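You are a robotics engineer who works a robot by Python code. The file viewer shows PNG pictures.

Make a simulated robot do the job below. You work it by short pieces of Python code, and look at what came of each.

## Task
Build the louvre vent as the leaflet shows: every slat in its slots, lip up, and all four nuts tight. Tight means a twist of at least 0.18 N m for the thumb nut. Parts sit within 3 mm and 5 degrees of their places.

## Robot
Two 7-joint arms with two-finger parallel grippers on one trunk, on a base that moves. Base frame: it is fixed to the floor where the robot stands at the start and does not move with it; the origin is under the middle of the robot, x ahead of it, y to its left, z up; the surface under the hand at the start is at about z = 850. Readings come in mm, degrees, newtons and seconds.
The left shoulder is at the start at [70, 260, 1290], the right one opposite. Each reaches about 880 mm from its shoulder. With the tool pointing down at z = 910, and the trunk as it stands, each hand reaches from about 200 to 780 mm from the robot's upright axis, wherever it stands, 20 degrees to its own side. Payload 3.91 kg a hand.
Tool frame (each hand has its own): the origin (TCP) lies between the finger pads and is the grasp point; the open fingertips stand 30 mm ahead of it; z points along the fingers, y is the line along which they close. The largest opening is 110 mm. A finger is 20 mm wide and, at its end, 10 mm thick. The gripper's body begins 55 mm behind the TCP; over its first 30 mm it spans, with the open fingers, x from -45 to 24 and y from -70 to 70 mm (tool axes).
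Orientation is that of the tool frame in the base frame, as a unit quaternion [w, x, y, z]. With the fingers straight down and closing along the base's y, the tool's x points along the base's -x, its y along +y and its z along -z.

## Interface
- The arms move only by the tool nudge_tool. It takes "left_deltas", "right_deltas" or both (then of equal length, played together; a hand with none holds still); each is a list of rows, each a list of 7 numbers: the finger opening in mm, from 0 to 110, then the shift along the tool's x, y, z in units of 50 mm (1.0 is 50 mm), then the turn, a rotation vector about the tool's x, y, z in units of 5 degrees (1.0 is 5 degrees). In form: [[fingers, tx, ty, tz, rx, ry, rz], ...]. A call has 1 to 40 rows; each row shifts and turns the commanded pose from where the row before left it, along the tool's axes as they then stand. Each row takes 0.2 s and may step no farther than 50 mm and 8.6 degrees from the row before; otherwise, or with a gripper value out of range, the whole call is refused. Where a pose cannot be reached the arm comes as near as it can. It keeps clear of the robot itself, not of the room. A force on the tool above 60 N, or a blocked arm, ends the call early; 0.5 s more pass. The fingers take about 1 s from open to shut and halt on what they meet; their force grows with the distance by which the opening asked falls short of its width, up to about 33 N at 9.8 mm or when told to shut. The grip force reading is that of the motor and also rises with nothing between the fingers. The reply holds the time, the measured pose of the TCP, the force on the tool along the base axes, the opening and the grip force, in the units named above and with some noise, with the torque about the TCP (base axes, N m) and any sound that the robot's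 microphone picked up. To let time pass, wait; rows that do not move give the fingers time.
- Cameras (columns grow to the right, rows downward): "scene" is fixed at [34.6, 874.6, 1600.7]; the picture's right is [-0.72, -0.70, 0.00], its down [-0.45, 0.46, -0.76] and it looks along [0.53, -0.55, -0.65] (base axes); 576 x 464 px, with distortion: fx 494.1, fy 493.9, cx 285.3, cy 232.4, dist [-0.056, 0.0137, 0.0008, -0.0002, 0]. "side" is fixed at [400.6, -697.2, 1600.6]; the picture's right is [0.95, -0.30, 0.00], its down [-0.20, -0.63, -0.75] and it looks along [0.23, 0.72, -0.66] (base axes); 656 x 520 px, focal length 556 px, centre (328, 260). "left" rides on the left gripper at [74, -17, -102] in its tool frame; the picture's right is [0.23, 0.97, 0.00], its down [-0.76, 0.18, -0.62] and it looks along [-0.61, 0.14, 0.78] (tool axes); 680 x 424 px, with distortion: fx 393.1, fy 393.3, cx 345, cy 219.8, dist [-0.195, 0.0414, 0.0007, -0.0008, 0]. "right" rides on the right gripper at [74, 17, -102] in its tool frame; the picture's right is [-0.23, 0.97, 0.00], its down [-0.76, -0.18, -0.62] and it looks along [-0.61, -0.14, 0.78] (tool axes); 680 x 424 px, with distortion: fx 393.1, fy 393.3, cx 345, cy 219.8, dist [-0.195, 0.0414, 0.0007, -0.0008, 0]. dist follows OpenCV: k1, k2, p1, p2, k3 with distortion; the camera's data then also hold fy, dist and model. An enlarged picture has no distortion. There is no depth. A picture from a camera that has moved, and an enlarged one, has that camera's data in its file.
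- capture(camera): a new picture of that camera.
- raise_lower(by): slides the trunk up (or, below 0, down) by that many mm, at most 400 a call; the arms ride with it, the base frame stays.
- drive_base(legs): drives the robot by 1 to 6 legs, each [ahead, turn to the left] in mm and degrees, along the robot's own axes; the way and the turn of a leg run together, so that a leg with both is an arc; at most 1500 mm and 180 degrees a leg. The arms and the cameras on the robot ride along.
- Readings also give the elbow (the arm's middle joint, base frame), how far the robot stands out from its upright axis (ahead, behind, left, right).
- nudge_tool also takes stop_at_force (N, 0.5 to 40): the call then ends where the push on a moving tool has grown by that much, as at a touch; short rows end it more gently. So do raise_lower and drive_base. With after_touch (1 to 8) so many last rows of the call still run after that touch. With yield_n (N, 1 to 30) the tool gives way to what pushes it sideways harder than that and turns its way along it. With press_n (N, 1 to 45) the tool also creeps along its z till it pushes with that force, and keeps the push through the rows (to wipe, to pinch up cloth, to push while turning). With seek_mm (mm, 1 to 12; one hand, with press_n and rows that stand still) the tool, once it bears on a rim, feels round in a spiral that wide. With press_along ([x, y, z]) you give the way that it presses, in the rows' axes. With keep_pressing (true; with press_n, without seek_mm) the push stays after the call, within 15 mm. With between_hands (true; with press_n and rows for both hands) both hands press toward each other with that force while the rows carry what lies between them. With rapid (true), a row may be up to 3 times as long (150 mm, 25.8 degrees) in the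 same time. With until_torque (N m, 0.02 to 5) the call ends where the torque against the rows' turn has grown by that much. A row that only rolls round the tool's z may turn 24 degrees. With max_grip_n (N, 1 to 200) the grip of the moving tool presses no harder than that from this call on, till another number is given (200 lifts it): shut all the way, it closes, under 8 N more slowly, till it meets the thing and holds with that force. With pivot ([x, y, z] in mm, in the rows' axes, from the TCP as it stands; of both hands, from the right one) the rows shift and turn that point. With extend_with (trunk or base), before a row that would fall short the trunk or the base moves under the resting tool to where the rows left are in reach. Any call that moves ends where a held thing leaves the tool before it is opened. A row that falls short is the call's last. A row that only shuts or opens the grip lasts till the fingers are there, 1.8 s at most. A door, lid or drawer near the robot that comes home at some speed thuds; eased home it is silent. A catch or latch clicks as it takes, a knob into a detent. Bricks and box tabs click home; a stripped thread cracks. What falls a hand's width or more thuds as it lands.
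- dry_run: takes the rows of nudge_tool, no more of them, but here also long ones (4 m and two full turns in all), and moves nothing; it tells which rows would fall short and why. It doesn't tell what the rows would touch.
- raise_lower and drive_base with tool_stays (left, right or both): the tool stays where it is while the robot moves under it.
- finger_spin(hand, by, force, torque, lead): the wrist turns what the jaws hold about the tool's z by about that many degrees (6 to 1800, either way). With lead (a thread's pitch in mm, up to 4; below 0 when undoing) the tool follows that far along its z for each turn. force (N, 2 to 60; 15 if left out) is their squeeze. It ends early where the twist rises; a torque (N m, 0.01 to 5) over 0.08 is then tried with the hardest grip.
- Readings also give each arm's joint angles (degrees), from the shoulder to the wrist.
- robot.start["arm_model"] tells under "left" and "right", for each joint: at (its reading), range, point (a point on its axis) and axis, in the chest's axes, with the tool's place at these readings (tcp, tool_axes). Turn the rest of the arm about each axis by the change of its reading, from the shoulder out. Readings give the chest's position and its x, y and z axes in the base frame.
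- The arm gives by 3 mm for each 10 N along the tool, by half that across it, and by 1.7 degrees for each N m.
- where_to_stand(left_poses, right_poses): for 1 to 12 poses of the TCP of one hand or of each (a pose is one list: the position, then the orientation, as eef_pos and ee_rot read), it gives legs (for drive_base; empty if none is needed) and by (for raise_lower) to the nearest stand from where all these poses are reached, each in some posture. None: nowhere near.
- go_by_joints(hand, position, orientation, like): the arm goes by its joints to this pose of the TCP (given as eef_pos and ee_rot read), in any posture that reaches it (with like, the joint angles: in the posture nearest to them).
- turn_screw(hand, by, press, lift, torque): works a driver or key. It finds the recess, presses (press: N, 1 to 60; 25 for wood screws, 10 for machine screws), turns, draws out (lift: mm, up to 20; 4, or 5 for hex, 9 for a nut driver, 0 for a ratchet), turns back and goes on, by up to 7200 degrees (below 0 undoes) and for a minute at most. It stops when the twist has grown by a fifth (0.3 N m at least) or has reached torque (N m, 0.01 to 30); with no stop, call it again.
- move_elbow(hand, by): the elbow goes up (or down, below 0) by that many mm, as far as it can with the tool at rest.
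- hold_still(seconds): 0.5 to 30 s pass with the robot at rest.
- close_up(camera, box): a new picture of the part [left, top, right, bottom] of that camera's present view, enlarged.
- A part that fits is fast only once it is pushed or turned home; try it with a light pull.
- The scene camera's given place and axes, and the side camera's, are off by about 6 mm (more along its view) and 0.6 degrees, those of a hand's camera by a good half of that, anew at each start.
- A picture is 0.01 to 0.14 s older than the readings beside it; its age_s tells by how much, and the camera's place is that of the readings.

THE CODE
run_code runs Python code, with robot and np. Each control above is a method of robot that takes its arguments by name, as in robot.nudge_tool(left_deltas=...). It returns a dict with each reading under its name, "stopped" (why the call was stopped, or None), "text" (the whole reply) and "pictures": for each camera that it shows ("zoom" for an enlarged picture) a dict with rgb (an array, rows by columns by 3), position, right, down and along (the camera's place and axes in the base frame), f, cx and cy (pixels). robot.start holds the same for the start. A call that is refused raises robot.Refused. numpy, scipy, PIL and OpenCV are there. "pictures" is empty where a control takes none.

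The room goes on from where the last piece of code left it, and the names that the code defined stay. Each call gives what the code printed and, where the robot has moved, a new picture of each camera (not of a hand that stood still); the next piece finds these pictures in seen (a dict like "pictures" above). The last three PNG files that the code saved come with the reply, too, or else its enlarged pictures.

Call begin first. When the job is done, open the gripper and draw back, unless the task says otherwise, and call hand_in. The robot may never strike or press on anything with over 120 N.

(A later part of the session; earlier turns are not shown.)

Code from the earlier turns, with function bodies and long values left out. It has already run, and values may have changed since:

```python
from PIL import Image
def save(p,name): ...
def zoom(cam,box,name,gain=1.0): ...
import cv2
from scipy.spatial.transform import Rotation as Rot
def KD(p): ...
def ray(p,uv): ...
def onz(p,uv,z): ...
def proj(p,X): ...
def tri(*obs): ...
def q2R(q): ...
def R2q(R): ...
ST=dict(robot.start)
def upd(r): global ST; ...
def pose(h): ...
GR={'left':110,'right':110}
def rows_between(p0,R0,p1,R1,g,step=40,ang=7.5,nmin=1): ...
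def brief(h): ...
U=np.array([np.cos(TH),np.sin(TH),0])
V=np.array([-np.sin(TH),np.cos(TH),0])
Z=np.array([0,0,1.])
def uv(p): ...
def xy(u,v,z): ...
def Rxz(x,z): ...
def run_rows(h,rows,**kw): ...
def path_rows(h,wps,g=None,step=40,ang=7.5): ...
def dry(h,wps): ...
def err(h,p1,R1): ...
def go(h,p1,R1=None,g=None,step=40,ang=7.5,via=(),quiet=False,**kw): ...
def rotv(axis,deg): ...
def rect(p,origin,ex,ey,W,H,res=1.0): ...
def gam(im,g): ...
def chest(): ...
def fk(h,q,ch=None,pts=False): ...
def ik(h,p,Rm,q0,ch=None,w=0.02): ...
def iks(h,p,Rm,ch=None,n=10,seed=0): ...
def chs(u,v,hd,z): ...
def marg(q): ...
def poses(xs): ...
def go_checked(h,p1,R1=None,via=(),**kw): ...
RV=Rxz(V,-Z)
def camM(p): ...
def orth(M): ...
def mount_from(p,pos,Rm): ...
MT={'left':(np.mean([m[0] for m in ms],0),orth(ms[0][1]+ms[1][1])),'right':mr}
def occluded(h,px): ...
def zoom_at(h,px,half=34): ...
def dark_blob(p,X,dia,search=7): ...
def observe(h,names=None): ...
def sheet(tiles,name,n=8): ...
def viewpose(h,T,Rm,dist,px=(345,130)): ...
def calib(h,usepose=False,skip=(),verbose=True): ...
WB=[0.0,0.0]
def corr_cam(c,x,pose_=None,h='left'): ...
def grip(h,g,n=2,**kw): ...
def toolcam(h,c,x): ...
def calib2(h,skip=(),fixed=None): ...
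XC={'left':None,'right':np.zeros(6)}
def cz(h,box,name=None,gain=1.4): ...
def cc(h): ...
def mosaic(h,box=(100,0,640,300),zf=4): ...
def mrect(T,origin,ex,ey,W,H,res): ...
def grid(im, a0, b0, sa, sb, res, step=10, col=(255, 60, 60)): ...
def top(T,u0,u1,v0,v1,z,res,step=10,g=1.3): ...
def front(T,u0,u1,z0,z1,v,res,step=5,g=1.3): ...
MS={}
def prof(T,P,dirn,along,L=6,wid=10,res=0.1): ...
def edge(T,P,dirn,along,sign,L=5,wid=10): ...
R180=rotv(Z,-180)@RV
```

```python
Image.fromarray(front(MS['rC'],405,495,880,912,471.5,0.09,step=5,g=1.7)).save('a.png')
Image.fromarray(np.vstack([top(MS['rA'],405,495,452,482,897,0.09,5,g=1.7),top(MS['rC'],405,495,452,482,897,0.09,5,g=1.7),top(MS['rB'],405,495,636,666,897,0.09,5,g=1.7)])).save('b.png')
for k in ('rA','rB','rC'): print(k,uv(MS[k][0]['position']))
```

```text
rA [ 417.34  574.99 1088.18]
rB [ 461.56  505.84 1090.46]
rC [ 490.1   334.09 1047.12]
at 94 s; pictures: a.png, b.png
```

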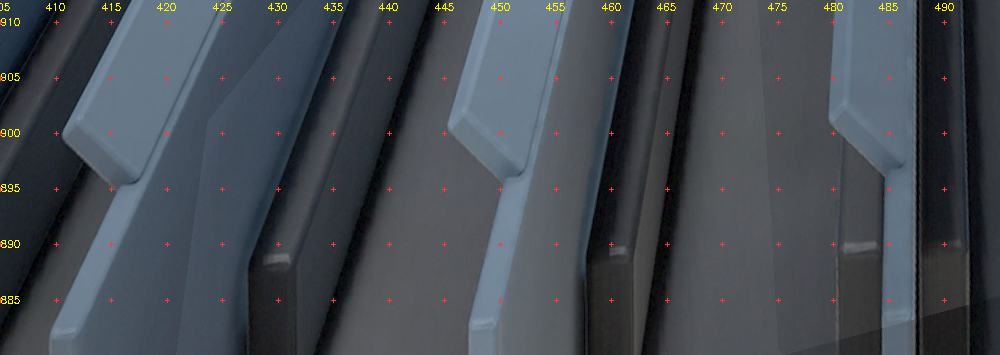

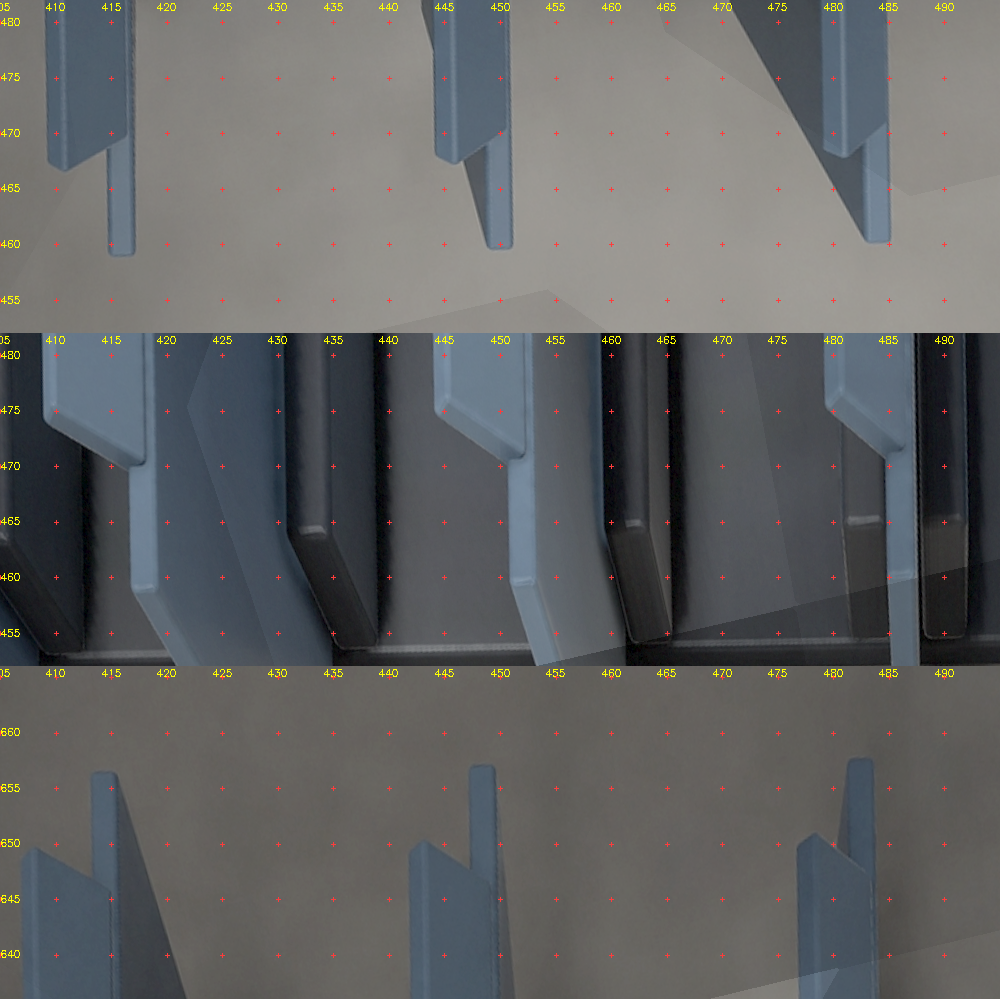

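```python
UR=rotv(Z,0.9)@U; VR=rotv(Z,0.9)@V
UF=rotv(Z,0.48)@U; VF=rotv(Z,0.48)@V
ZT=(UR-Z)/np.sqrt(2); RP=Rxz(VR,ZT)
def lip_tip(k): return xy(449.7,558.4,901.5)+UR*(34*(k-3)-5.3)
def pickpos(k,d=5.5): return lip_tip(k)+ZT*(d-30)
print(uv(pickpos(0)))
go_checked('left',xy(470,460,1000),R180,via=[(xy(470,410,1000),R180)])
go_checked('left',xy(470,520,1000),RV,via=[(xy(470,490,1000),rotv(Z,-90)@RV)],g=20)
for k in (0,5):
    dry('left',[(pickpos(k)+Z*70-ZT*20,RP),(pickpos(k)-ZT*25,RP),(pickpos(k),RP),(pickpos(k)+Z*70,RP),(xy(540,480,1000),RV),(xy(640,300,980),RV),(xy(825,270,950),RV),(xy(793,270,918),RV)])
```

```text
[325.09 556.44 918.82]
left uv [ 468.22  458.46 1001.1 ] err [ 2.04  1.17 -1.1 ] [-0.32  0.03  0.36] F [-1.  -0.3 -0.6] w 110.0 j [  74.   67. -113.  138.  -68.  -31. -114.]
left uv [467.82 521.85 997.8 ] err [ 1.79 -2.23  2.2 ] [ 0.4  -0.12 -0.45] F [-0.8  0.4  0. ] w 19.9 j [  75.   79. -112.  131.  -63.  -25.   47.]
DRY every row is in reach
DRY every row is in reach
at 101 s; pictures: scene, left, side
```

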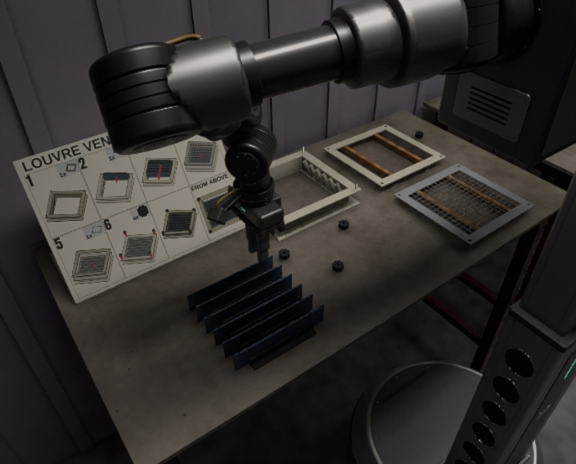

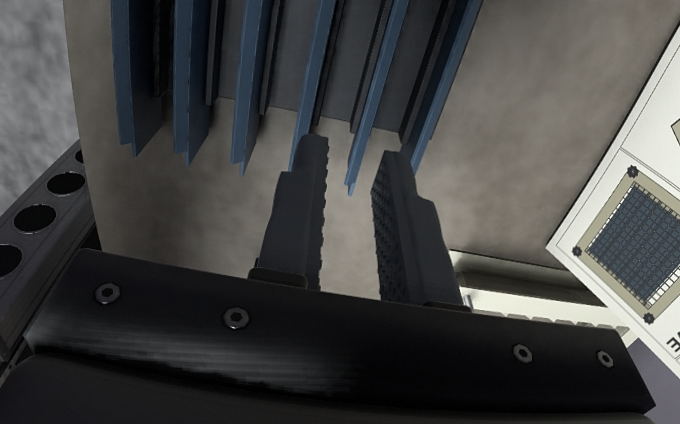

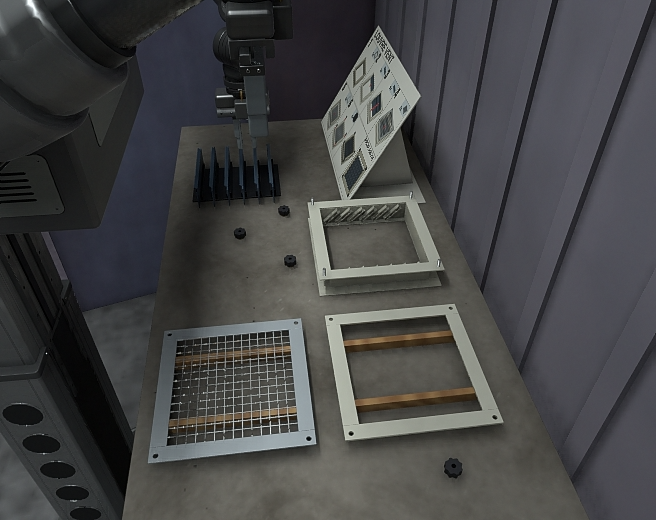

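```python
def rel(h,dp=(0,0,0),dr=(0,0,0),g=None,step=10,tool=False,extra=0,**kw):
    if g is not None: GR[h]=g
    p,Rm=pose(h); dp=np.array(dp,float); dr=np.array(dr,float)
    if tool: dp=Rm@dp; dr=Rm@dr
    rows=rows_between(p,Rm,p+dp,Rot.from_rotvec(np.radians(dr)).as_matrix()@Rm,GR[h],step,5)+[[GR[h],0,0,0,0,0,0]]*extra
    r=run_rows(h,rows,**kw)
    return r
def st(h): print(h,'uv',uv(pose(h)[0]),'Fuv',uv(np.array(ST[h+'_contact_force'])),'M',uv(np.array(ST[h+'_moment'])),'w',ST[h+'_gripper_width'],'gf',ST[h+'_finger_force'],'stop',ST['stopped'])
def tcp_est(h):
    c=cc(h); t,M=MT[h]; x=XC[h]
    tt=t+M@x[:3]; MM=M@Rot.from_rotvec(np.radians(x[3:6])).as_matrix()
    Rm=camM(c)@MM.T; return c['position']-Rm@tt,Rm
# slat model in its own axes: a (normal of plate, away from lip), l (length), b (up); origin = lip tip centre
s2=np.sqrt(.5)
def slat_edges():
    E=[]
    pl=[(4.1,-48.5),(6.5,-48.5),(6.5,-4.5),(4.1,-4.5)]
    lp=[(-s2,-s2),(s2,s2),(5.3+s2,-5.3+s2),(5.3-s2,-5.3-s2)]
    for poly,L_ in ((pl,98.75),(lp,87.6)):
        for i,(a,b) in enumerate(poly):
            E.append(((a,-L_,b),(a,L_,b))); a2,b2=poly[(i+1)%4]
            for l in (-L_,L_): E.append(((a,l,b),(a2,l,b2)))
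    return np.array(E)
SE=slat_edges()
def draw(p,edges,im=None,col=(255,0,0),g=1.7):
    if im is None: im=np.ascontiguousarray(gam(p['rgb'],g))
    for a,b in edges:
        X=a+np.linspace(0,1,12)[:,None]*(b-a); ok=((X-p['position'])@p['along'])>20
        if ok.sum()<2: continue
        q=proj(p,X[ok]); q=np.clip(q,-3000,3000)
        cv2.polylines(im,[np.round(q*16).astype(np.int32)],False,col,1,cv2.LINE_AA,4)
    return im
RRK=np.c_[UR,VR,Z]
def rack_edges(k): return lip_tip(k)+SE@RRK.T
k=0
go_checked('left',pickpos(k)-ZT*20,RP,via=[(pickpos(k)+Z*70-ZT*20,RP)],g=14,step=25)
upd(robot.hold_still(seconds=0.5))
z=cz('left',[220,110,500,290]); Image.fromarray(draw(z,np.vstack([rack_edges(i) for i in range(6)]))).save('a.png')
zoom('side',[150,110,260,215],'b.png',1.7)
print(uv(tcp_est('left')[0]),uv(pickpos(k)-ZT*20))
```

```text
left uv [313.49 557.97 932.  ] err [-2.83 -1.23  0.97] [-0.15  0.1   0.46] F [1.1 0.1 0.2] w 13.9 j [-35.  74. -80. 116.  74. -11. -40.]
[313.58 558.02 932.11] [310.95 556.22 932.97]
at 105 s; pictures: scene, left, side, a.png, b.png
```

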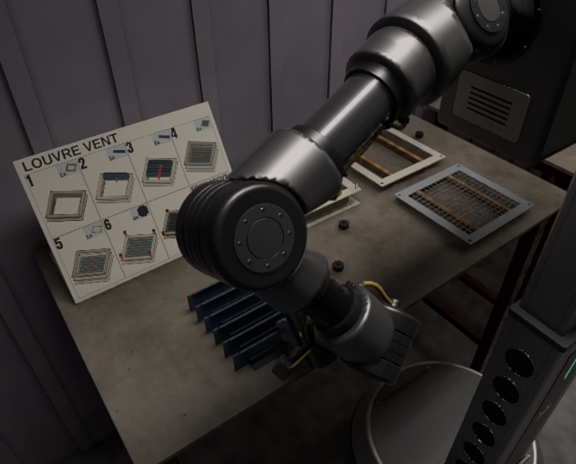

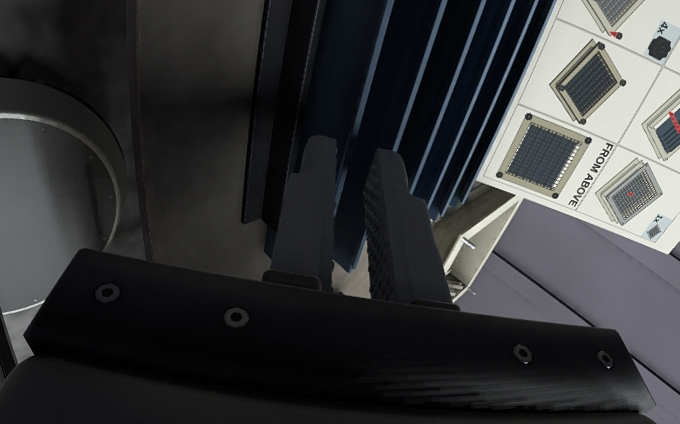

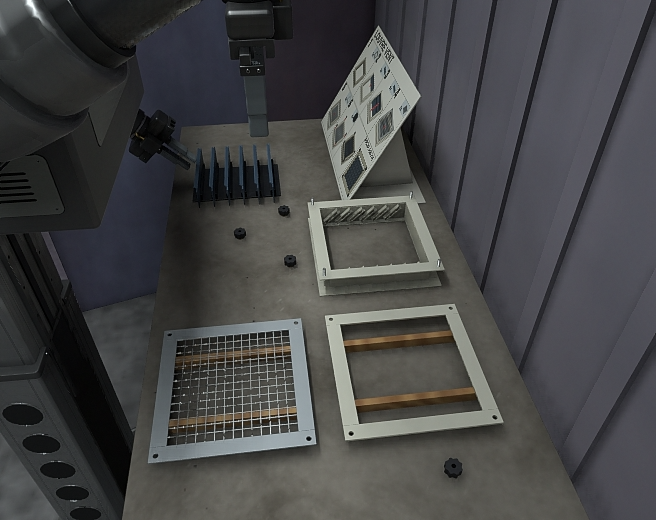

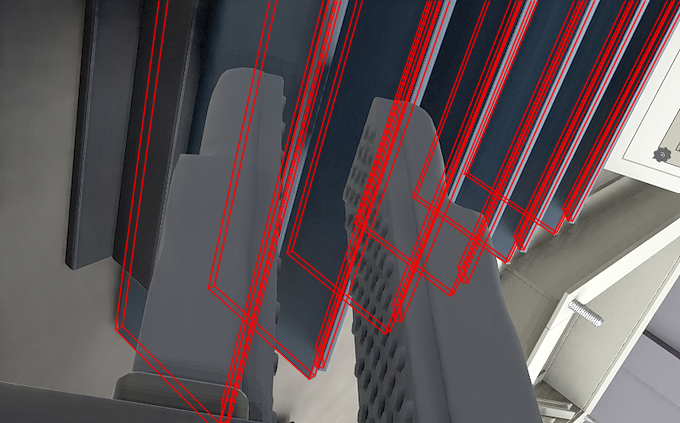

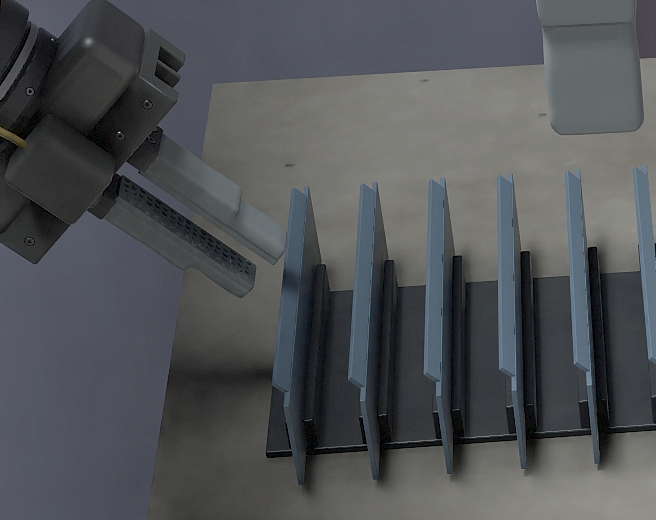

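```python
def lipscan(z,ks,l0=12,l1=28,show=None):
    out=[];ims=[]
    for k in ks:
        P=lip_tip(k); 
        view=P+VR*20-z['position']; view-=VR*(view@VR); view/=np.linalg.norm(view)
        n=np.cross(view,VR)   # across the line of sight, toward tool +y
        im=mrect([z],P-n*8+VR*l1,n,-VR,160,int((l1-l0)/0.1),0.1); ims.append(im)
        g=im.astype(float).mean(2); 
        if (g==0).any(): continue
        g=g.mean(0); d=np.gradient(cv2.GaussianBlur(g[None],(0,0),1.5)[0])
        i=d[30:130].argmax()+30; j=d[i+5:i+40].argmin()+i+5
        out.append((k,n,(i*0.1-8),(j*0.1-8)))
    if show: Image.fromarray(gam(np.hstack(ims),1.7)).save(show)
    return out
z=cz('left',[320,0,560,150],'a.png',1.7)
o=lipscan(z,range(6),show='b.png')
for k,n,a,b in o: print(k,uv(n),a,b,(a+b)/2)
A=np.array([[n@UR,n@Z] for k,n,a,b in o]); y=np.array([(a+b)/2 for k,n,a,b in o]); s=np.linalg.lstsq(A,y,rcond=None)[0]; print(s,A@s-y)
```

```text
0 [0.61 0.01 0.79] 0.09999999999999964 2.200000000000001 1.1500000000000004
1 [0.51 0.01 0.86] 0.09999999999999964 2.1000000000000014 1.1000000000000005
2 [0.44 0.01 0.9 ] 0.09999999999999964 2.1000000000000014 1.1000000000000005
3 [0.38 0.01 0.93] 0.09999999999999964 2.0 1.0499999999999998
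4 [0.33 0.01 0.94] 0.0 1.9000000000000004 0.9500000000000002
5 [0.3  0.   0.96] -0.09999999999999964 1.3000000000000007 0.6000000000000005
[1.5  0.39] [ 0.08  0.   -0.09 -0.12 -0.08  0.22]
at 105 s; pictures: a.png, b.png
```

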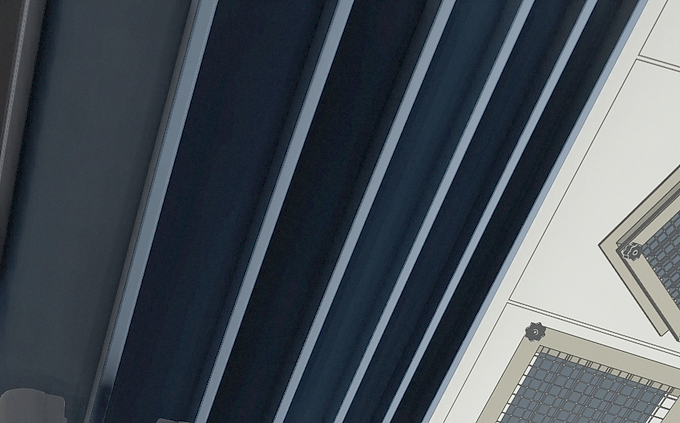

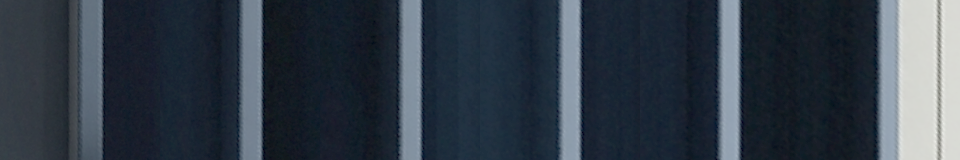

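```python
LOFF=1.1*UR+0.65*Z
_lt=lip_tip
def lip_tip(k): return xy(449.7,558.4,901.5)+UR*(34*(k-3)-5.3)+LOFF
GOFF=-8.0
def pickpos(k,d=5.5): return lip_tip(k)+ZT*(d-30)+VR*GOFF
def servo(h,p1,R1,**kw):
    p,Rm=tcp_est(h)
    dr=np.degrees(Rot.from_matrix(R1@Rm.T).as_rotvec())
    return rel(h,p1-p,dr,**kw)
servo('left',pickpos(0)-ZT*8,RP); st('left')
rel('left',ZT*8,step=4,stop_at_force=4); upd(robot.hold_still(seconds=0.5)); st('left')
z=cz('left',[320,0,560,150]); o=lipscan(z,range(5),l0=8,l1=22)
for k,n,a,b in o: print(k,round((a+b)/2,2),round(b-a,2))
p,Rm=tcp_est('left'); print('lip tip in tool',Rm.T@(lip_tip(0)-p))
z=cz('left',[260,90,450,210],'a.png',1.8)
zoom('side',[150,125,225,190],'b.png',1.7)
```

```text
left uv [320.34 546.87 927.4 ] Fuv [0.34 0.88 0.9 ] M [0.02 0.02 0.04] w 13.9 gf 0.1 stop None
left uv [326.59 549.82 921.4 ] Fuv [-0.42 -1.    0.1 ] M [ 0.02  0.   -0.01] w 13.9 gf 0.0 stop None
0 -0.35 2.1
1 -0.25 2.1
2 -0.2 2.0
3 -0.15 1.9
4 -0.1 1.8
lip tip in tool [ 7.3  -1.19 25.56]
at 108 s; pictures: scene, left, side, a.png, b.png
```

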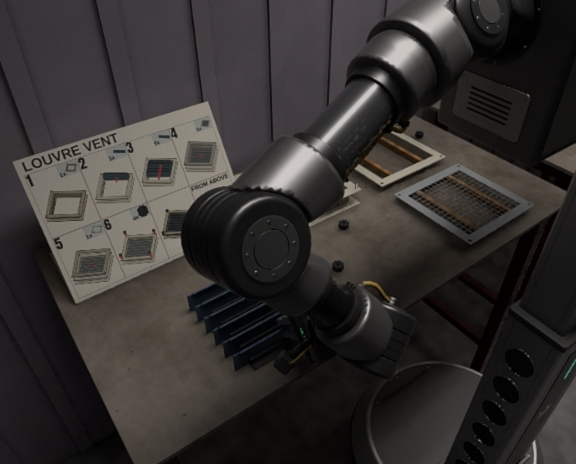

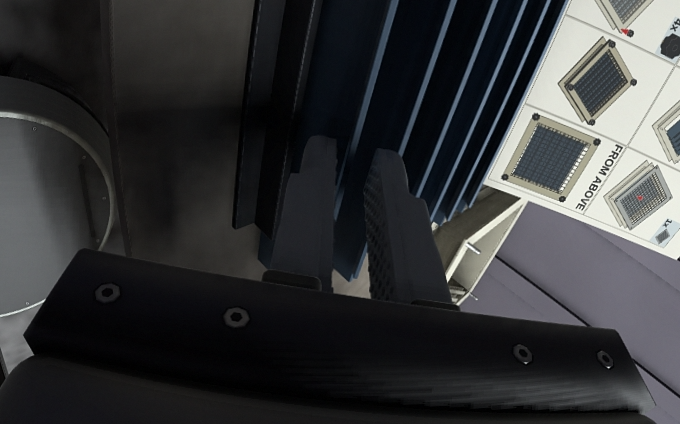

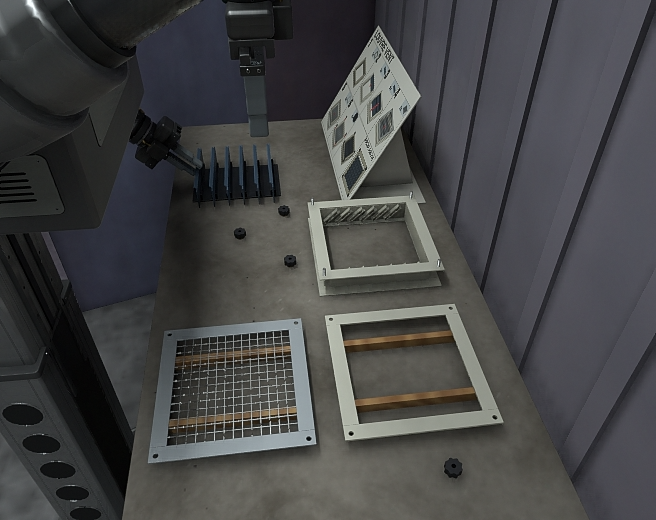

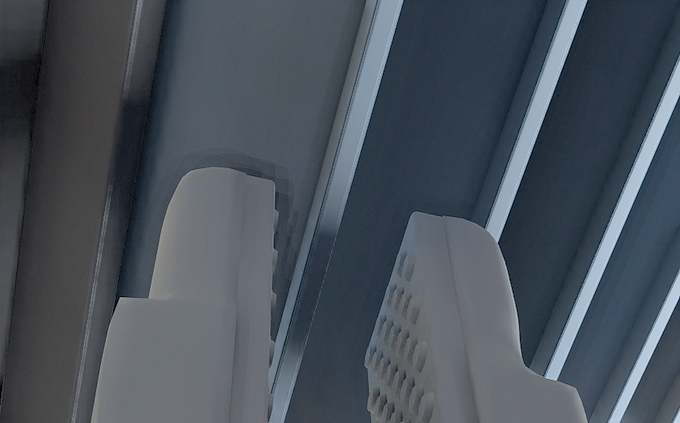

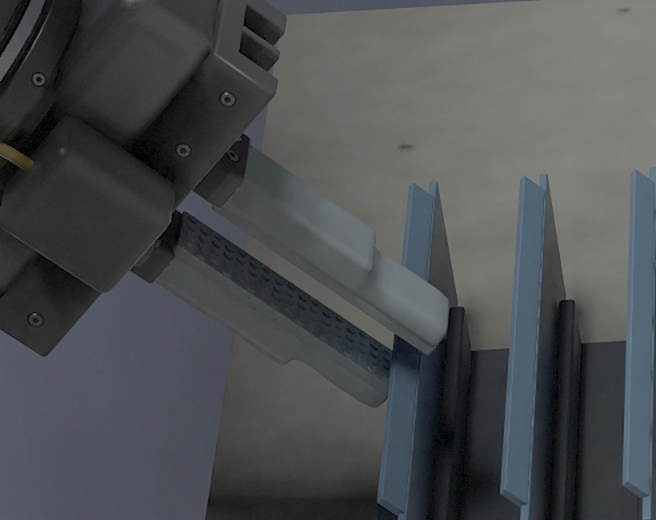

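```python
def lip_in_tool(k,verbose=True):
    upd(robot.hold_still(seconds=0.5))
    z=cz('left',[320,0,560,150]); o=lipscan(z,range(k,6),l0=8,l1=22)
    o=[x for x in o if 1.5<x[3]-x[2]<2.5]
    A=np.array([[n@UR,n@Z] for kk,n,a,b in o]); y=np.array([(a+b)/2 for kk,n,a,b in o])
    A2=np.vstack([A/0.08,np.eye(2)/0.8]); y2=np.r_[y/0.08,0,0]
    s=np.linalg.lstsq(A2,y2,rcond=None)[0]
    p,Rm=tcp_est('left'); t=Rm.T@(lip_tip(k)+s[0]*UR+s[1]*Z-p)
    if verbose: print('offs',y,'fit',s,'lip in tool',t,'rot err',np.degrees(Rot.from_matrix(Rm.T@RP).as_rotvec()))
    return t
t=lip_in_tool(0)
rel('left',[0,t[1],t[2]-24.5],tool=True); st('left')
t=lip_in_tool(0)
```

```text
offs [-0.35 -0.3  -0.2  -0.15 -0.15] fit [-0.64  0.05] lip in tool [ 7.24 -1.59 25.08] rot err [ 0.14 -0.24 -0.05]
left uv [326.12 546.47 919.6 ] Fuv [ 0.51 -0.   -0.4 ] M [ 0.01  0.   -0.03] w 13.9 gf 0.1 stop None
offs [-0.35 -0.2  -0.1   0.    0.  ] fit [-0.97  0.31] lip in tool [ 9.93 -0.06 24.05] rot err [ 0.1  -0.19 -0.07]
at 110 s; pictures: scene, side, 264_zoom.png, 268_zoom.png
```

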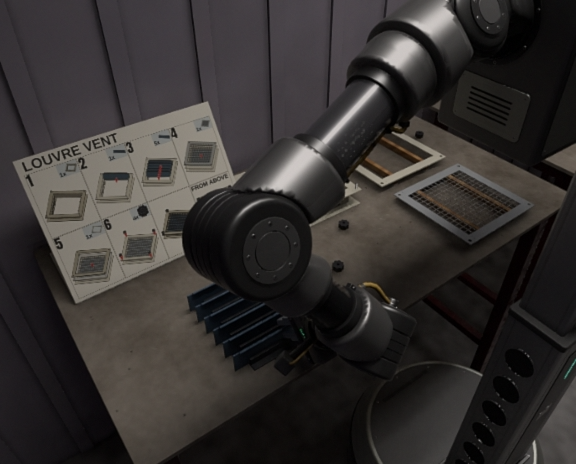

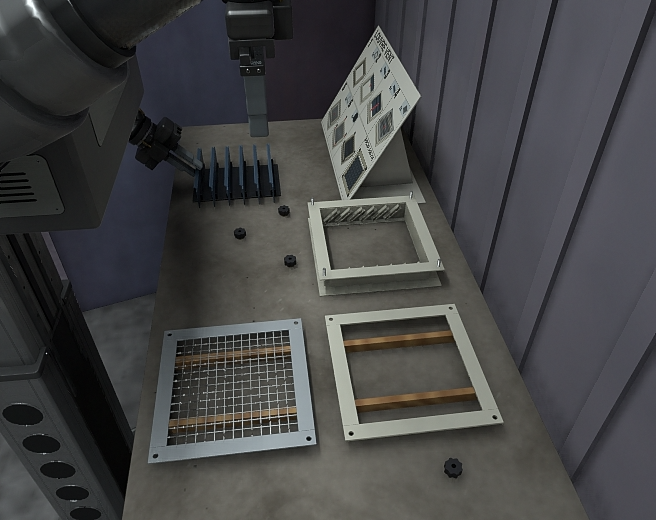

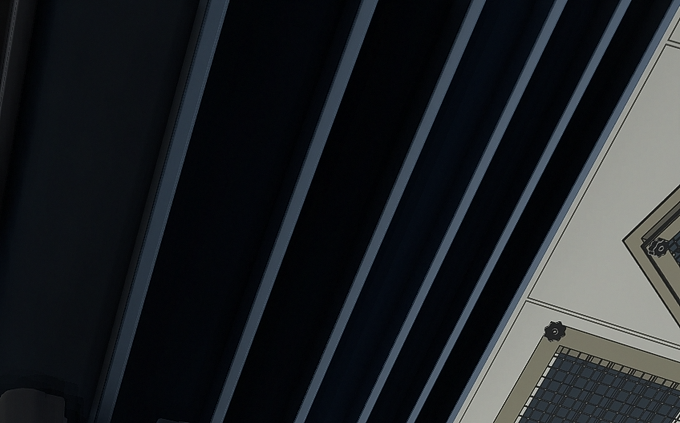

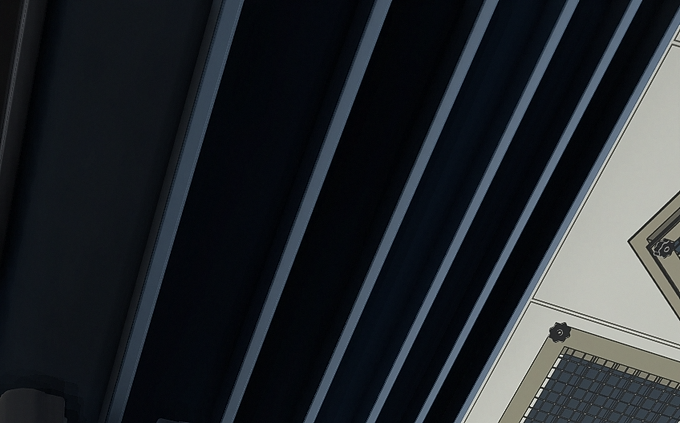

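```python
grip('left',5,n=2); st('left')
grip('left',0,n=3); upd(robot.hold_still(seconds=0.5)); st('left')
z1=cz('left',[230,90,450,290],'a.png',1.9)
rel('left',Z*4,step=2,stop_at_force=5); upd(robot.hold_still(seconds=0.5)); st('left')
z2=cz('left',[230,90,450,290],'b.png',1.9)
zoom('side',[155,130,240,215],'c.png',1.7);
```

```text
left uv [325.8 546.  919.2] Fuv [-0.35 -0.27 -0.4 ] M [-0.01 -0.   -0.01] w 6.0 gf 0.0 stop None
left uv [325.88 546.12 919.3 ] Fuv [-0.1   0.49  0.5 ] M [-0.01 -0.01  0.  ] w 1.6 gf 32.9 stop None
left uv [326.89 547.23 922.7 ] Fuv [-0.53 -0.92 -0.9 ] M [-0.01  0.02 -0.03] w 1.6 gf 33.1 stop None
at 114 s; pictures: scene, left, side, a.png, b.png, c.png
```

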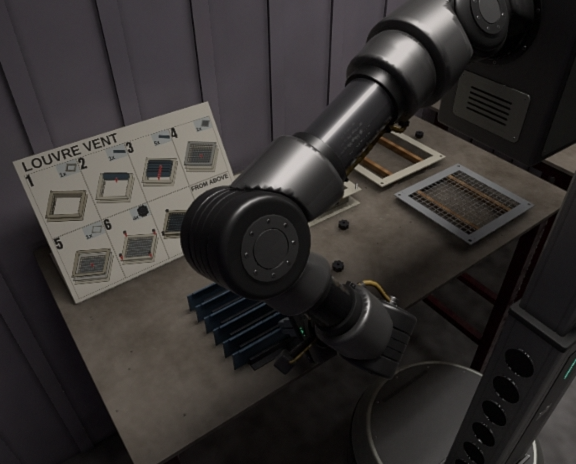

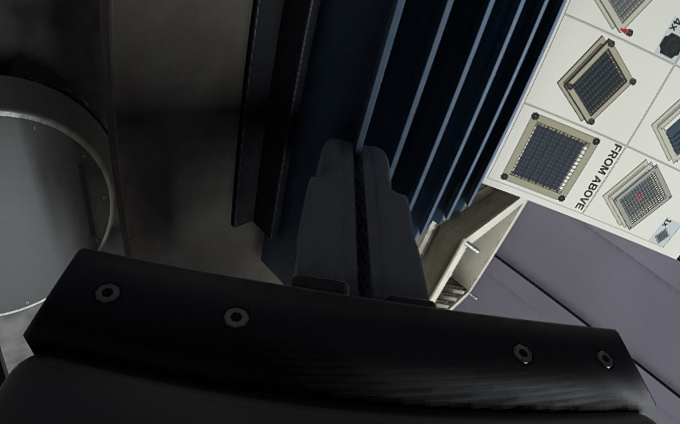

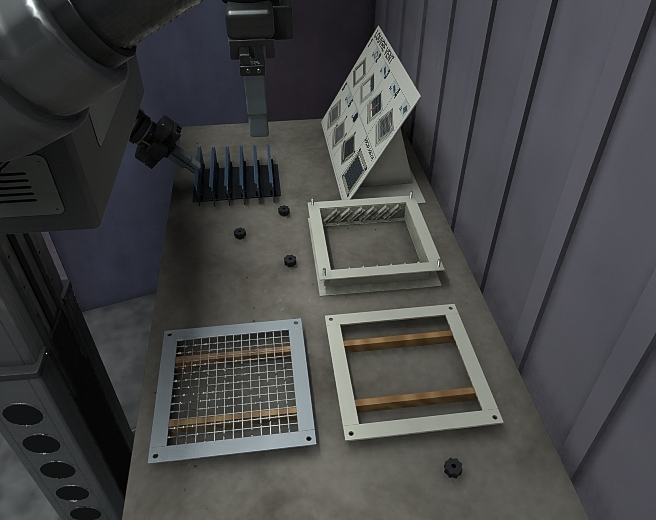

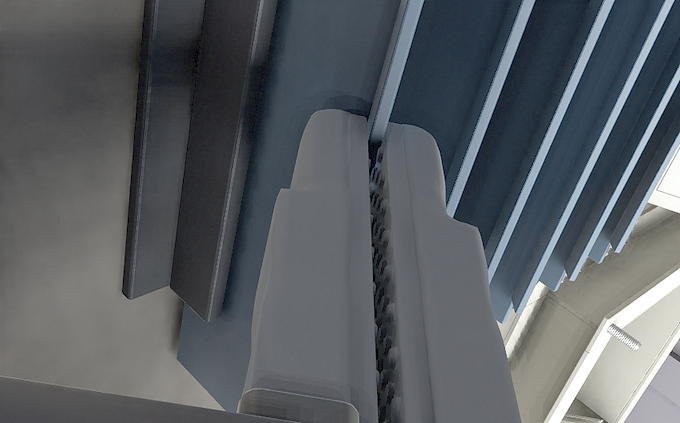

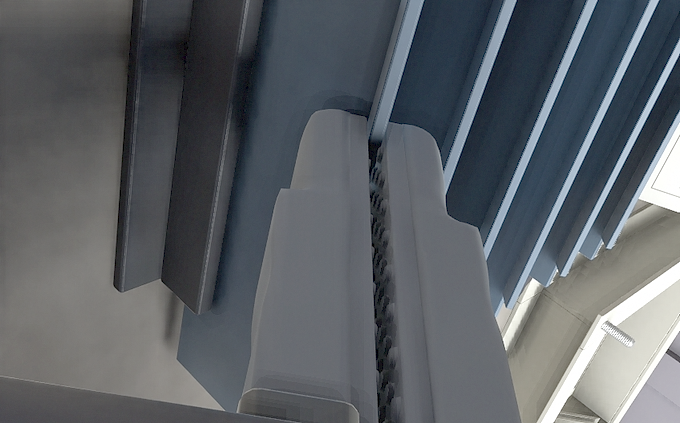

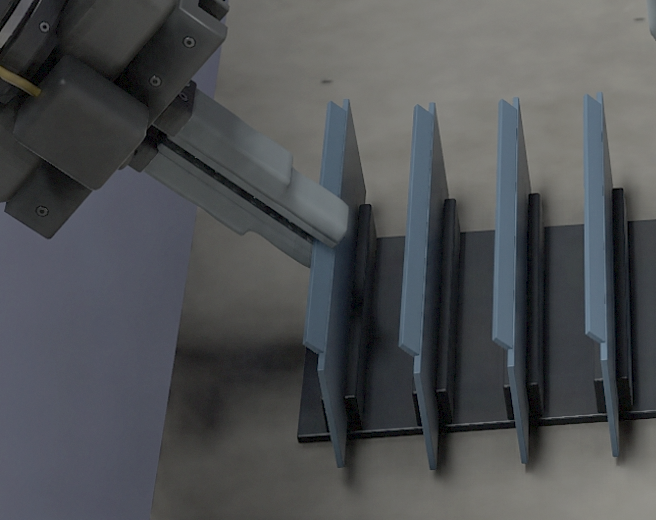

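```python
def rawpose(h): return np.array(ST[h+'_eef_pos'],float),q2R(ST[h+'_ee_rot'])
def campose(h):
    c=robot.capture(camera=h)['pictures'][h]; t,M=MT[h]; Rm=orth(camM(c)@M.T); return np.array(c['position'])-Rm@t,Rm
def meas(h):
    p1,R1=rawpose(h);p2,R2=campose(h); return 0.55*p1+0.45*p2,orth(R1+R2)
EST={}
def reset_est(h):
    p,Rm=meas(h); EST[h]=dict(p=p,R=Rm,P=0.65**2,Pr=0.09**2)
def pose(h): return EST[h]['p'].copy(),EST[h]['R'].copy()
INN=[]
def est_step(h,rows,ok=True):
    e=EST[h]; d=0;a=0
    for r in rows:
        e['p']=e['p']+e['R']@np.array(r[1:4])*50; e['R']=e['R']@Rot.from_rotvec(np.radians(np.array(r[4:7])*5)).as_matrix()
        d+=np.linalg.norm(r[1:4])*50; a+=np.linalg.norm(r[4:7])*5
    if d<0.05 and a<0.02 and ok: return
    p,Rm=meas(h); inn=p-e['p']; ir=Rot.from_matrix(Rm@e['R'].T).as_rotvec(); INN.append((h,d,inn,np.degrees(ir)))
    if not ok or np.abs(inn).max()>3.5 or np.degrees(np.abs(ir).max())>0.8:
        if ok: print('filter reset',inn,np.degrees(ir))
        EST[h]=dict(p=p,R=Rm,P=0.65**2,Pr=0.09**2); return
    e['P']+=0.08**2+min(d*0.004,0.6)**2; e['Pr']+=0.02**2+min(a*0.003+d*0.0004,0.12)**2
    k=e['P']/(e['P']+0.65**2); e['p']=e['p']+k*inn; e['P']*=1-k
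    k=e['Pr']/(e['Pr']+0.09**2); e['R']=Rot.from_rotvec(k*ir).as_matrix()@e['R']; e['Pr']*=1-k
def run_rows(h,rows,**kw):
    r=None
    for i in range(0,len(rows),40):
        r=upd(robot.nudge_tool(**{h+'_deltas':rows[i:i+40]},**kw))
        short='out of reach' in r['text']
        if short: print('SHORT',[l for l in r['text'].split('\n') if 'out of reach' in l])
        est_step(h,rows[i:i+40],ok=not(r['stopped'] or short or 'press_n' in kw or 'yield_n' in kw))
        if r['stopped']: print('STOPPED',r['stopped']); break
    return r
WB[:]=(0,0)
def tcp_est(h): return pose(h)
reset_est('left');reset_est('right')
for dz in (8,12,20,30): rel('left',Z*dz,step=8,stop_at_force=6 if dz<15 else None) if dz<15 else rel('left',Z*dz,step=15); st('left')
for x in INN: print(x)
z3=cz('left',[230,90,450,290],'a.png',1.9)
```

```text
left uv [326.07 547.57 930.92] Fuv [ 0.22 -0.06 -0.1 ] M [-0.04  0.01  0.01] w 1.6 gf 32.9 stop None
left uv [325.75 547.7  943.26] Fuv [-0.67 -0.74  0.  ] M [-0.02  0.05 -0.02] w 1.6 gf 32.9 stop None
left uv [325.54 547.53 963.32] Fuv [ 1.1 -0.4 -0.8] M [ 0.    0.05 -0.01] w 1.6 gf 33.5 stop None
left uv [325.54 547.63 993.62] Fuv [-0.67 -0.23 -0.3 ] M [-0.02  0.03 -0.02] w 1.6 gf 33.1 stop None
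('left', np.float64(8.0), array([-0.89,  0.2 ,  0.55]), array([ 0.  , -0.  , -0.09]))
('left', np.float64(12.000000000000002), array([-0.82,  0.56,  0.99]), array([-0.  ,  0.04, -0.01]))
('left', np.float64(19.999999999999996), array([-0.89, -0.48,  0.24]), array([0.05, 0.08, 0.02]))
('left', np.float64(29.999999999999993), array([0.07, 0.41, 1.21]), array([-0.33, -0.13,  0.06]))
at 117 s; pictures: scene, left, side, a.png
```

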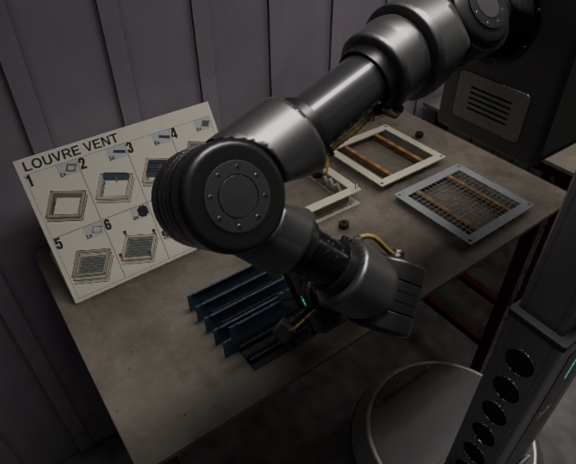

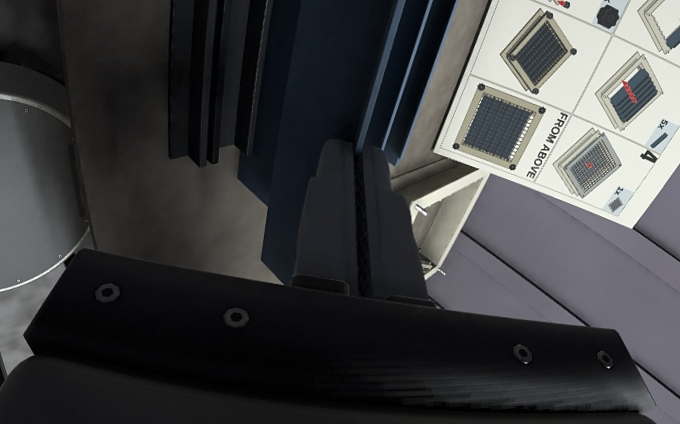

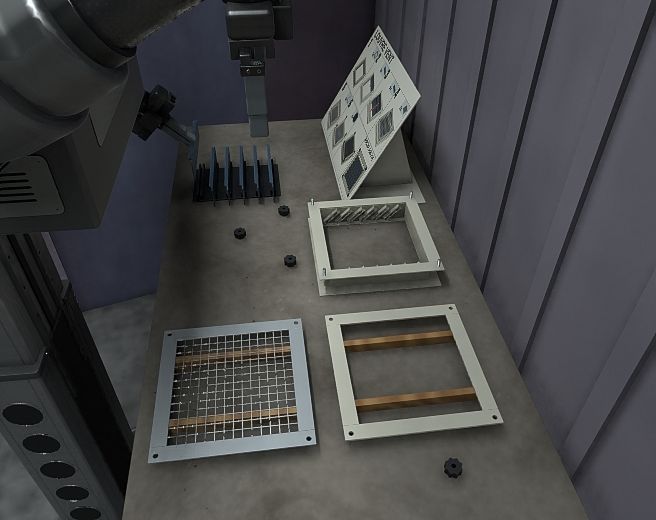

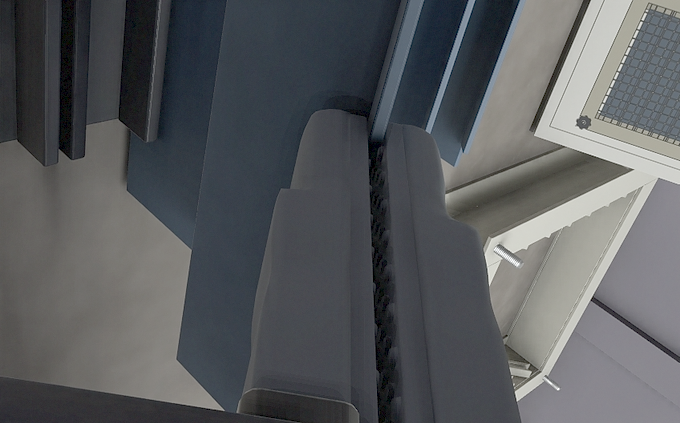

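```python
F0=xy(712,270.3,0); RF=Rxz(VF,-Z); DS=(-UF-Z)/np.sqrt(2)
def mouth(j): return F0+UF*(-54.3+27*j)+Z*888.1
TIP=np.array([8.5,0,24.3])
RS=np.array([[0,s2,s2],[1,0,0],[0,s2,-s2]]).T   # slat axes (a,l,b) in tool
def bot_tool(): return TIP+RS@np.array([5.3,0,-48.5])
def inspos(j,s): return mouth(j)+DS*s-RF@bot_tool()
def fr(p): return np.array([(p-F0)@UF,(p-F0)@VF,p[2]])
def fxy(a,b,z): return F0+a*UF+b*VF+z*Z
print(uv(inspos(5,0)),uv(inspos(5,48)))
go_checked('left',inspos(5,-15)+Z*20,RF,via=[(xy(480,490,1010),RF),(xy(620,290,1000),RF)],step=22,ang=5)
st('left');print(INN[-1])
def held_edges():
    p,Rm=pose('left'); return p+(TIP+SE@RS.T)@Rm.T
def frame_edges():
    E=[]
    for A,B in ((95,100),(119,124)):
        c=[(-A,-B),(A,-B),(A,B),(-A,B)]
        for i in range(4): E.append((fxy(*c[i],894),fxy(*c[(i+1)%4],894)))
    return np.array(E)
def rib_edges(js=range(6)):
    E=[];N=(Z-UF)/np.sqrt(2)
    for j in js:
        for b in (-92,92):
            for sg in (1,-1):
                pts=[mouth(j)+VF*b+N*sg*w+DS*s for w,s in ((1.8,44),(1.8,6),(4.5,0),(4.3,44))]
                E+= [(pts[i],pts[(i+1)%4]) for i in range(4)]
                E.append((pts[2],pts[2]+VF*np.sign(b)*8))
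    return np.array(E)
z=cz('left',[180,130,380,300]); im=draw(z,held_edges(),g=1.3); im=draw(z,frame_edges(),im,(0,255,0)); im=draw(z,rib_edges(),im,(0,200,255)); Image.fromarray(im).save('a.png')
zoom('side',[350,150,460,290],'b.png',1.3);
```

```text
[823.31 262.73 950.44] [789.37 262.45 916.5 ]
left uv [833.67 263.03 981.84] err [ 0.2  -0.25 -0.79] [ 0.2  -0.08 -0.08] F [-0.3 -0.3 -0.9] w 1.7 j [  83.    9. -115.   51.  -65.   10.   47.]
left uv [833.67 263.03 981.84] Fuv [-0.24 -0.35 -0.9 ] M [-0.01 -0.06  0.03] w 1.7 gf 33.0 stop None
('left', np.float64(626.4831852093705), array([-0.39,  0.48,  1.5 ]), array([-0.3 ,  0.12,  0.12]))
at 124 s; pictures: scene, left, side, a.png, b.png
```

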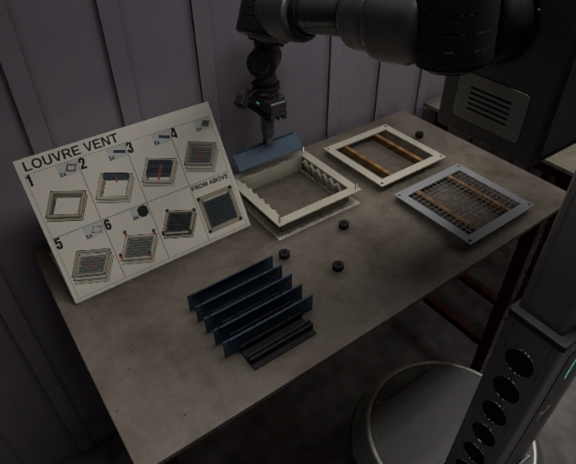

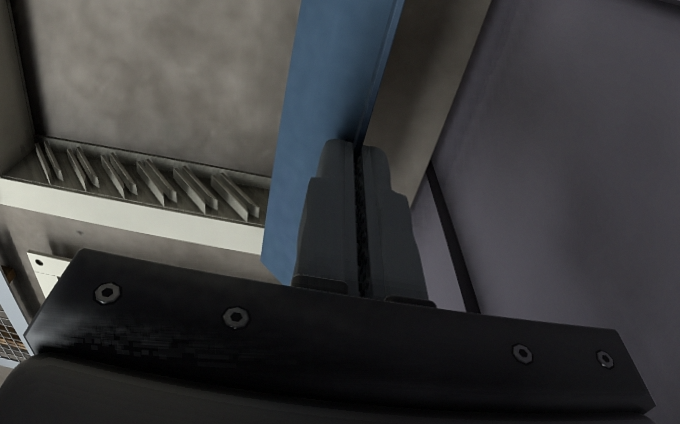

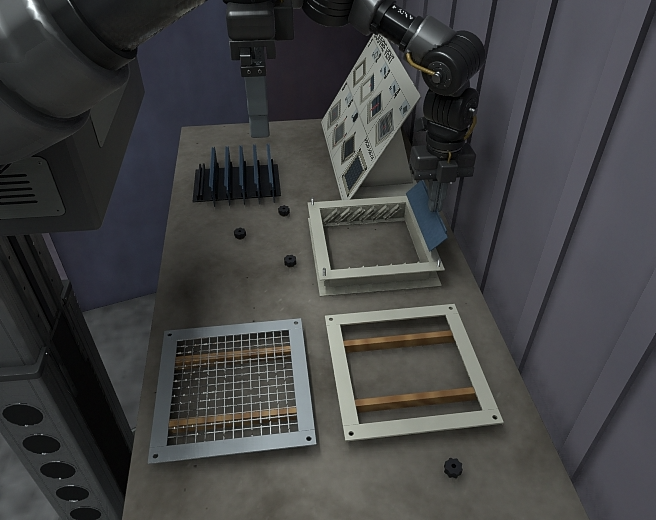

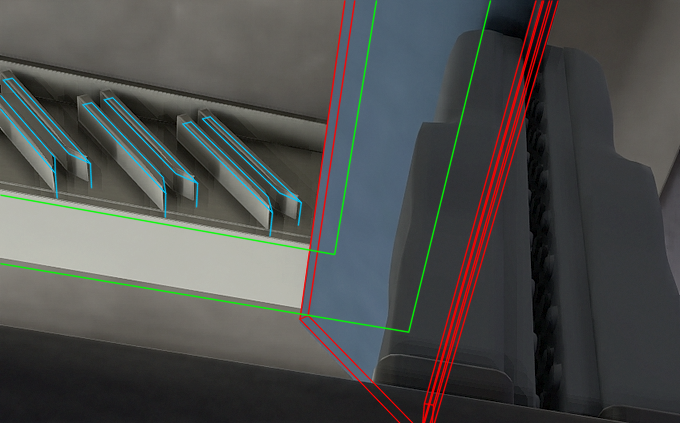

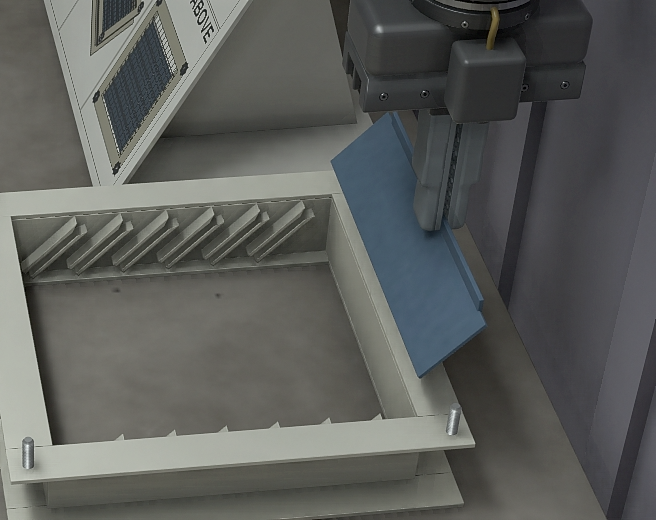

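```python
go('left',inspos(5,-15)+Z*1,RF,step=8)
SZ1=robot.close_up(camera='side',box=[385,235,455,290])['pictures']['zoom']
SZ2=robot.close_up(camera='side',box=[365,175,435,230])['pictures']['zoom']
Image.fromarray(np.hstack([gam(SZ1['rgb'],1.2),gam(SZ2['rgb'],1.2)])).save('b.png')
z=cz('left',[205,190,319,270]); im=draw(z,held_edges(),g=1.3); im=draw(z,frame_edges(),im,(0,255,0)); im=draw(z,rib_edges(),im,(0,200,255)); Image.fromarray(np.vstack([im,gam(z['rgb'],1.3)])).save('a.png')
SZ3=robot.close_up(camera='side',box=[300,235,370,290])['pictures']['zoom']
SZ4=robot.close_up(camera='side',box=[295,180,365,235])['pictures']['zoom']
Image.fromarray(np.hstack([gam(SZ3['rgb'],1.2),gam(SZ4['rgb'],1.2)])).save('c.png')
print(SZ1['f'],SZ1['rgb'].shape)
```

```text
left uv [834.49 262.83 962.05] err [-0.56  0.1  -0.01] [ 0.05  0.14 -0.07] F [-0.1  0.6 -0.7] w 1.7 j [  80.    8. -116.   48.  -63.   10.   45.]
5206.7 (520, 656, 3)
at 125 s; pictures: scene, left, side, b.png, a.png, c.png
```

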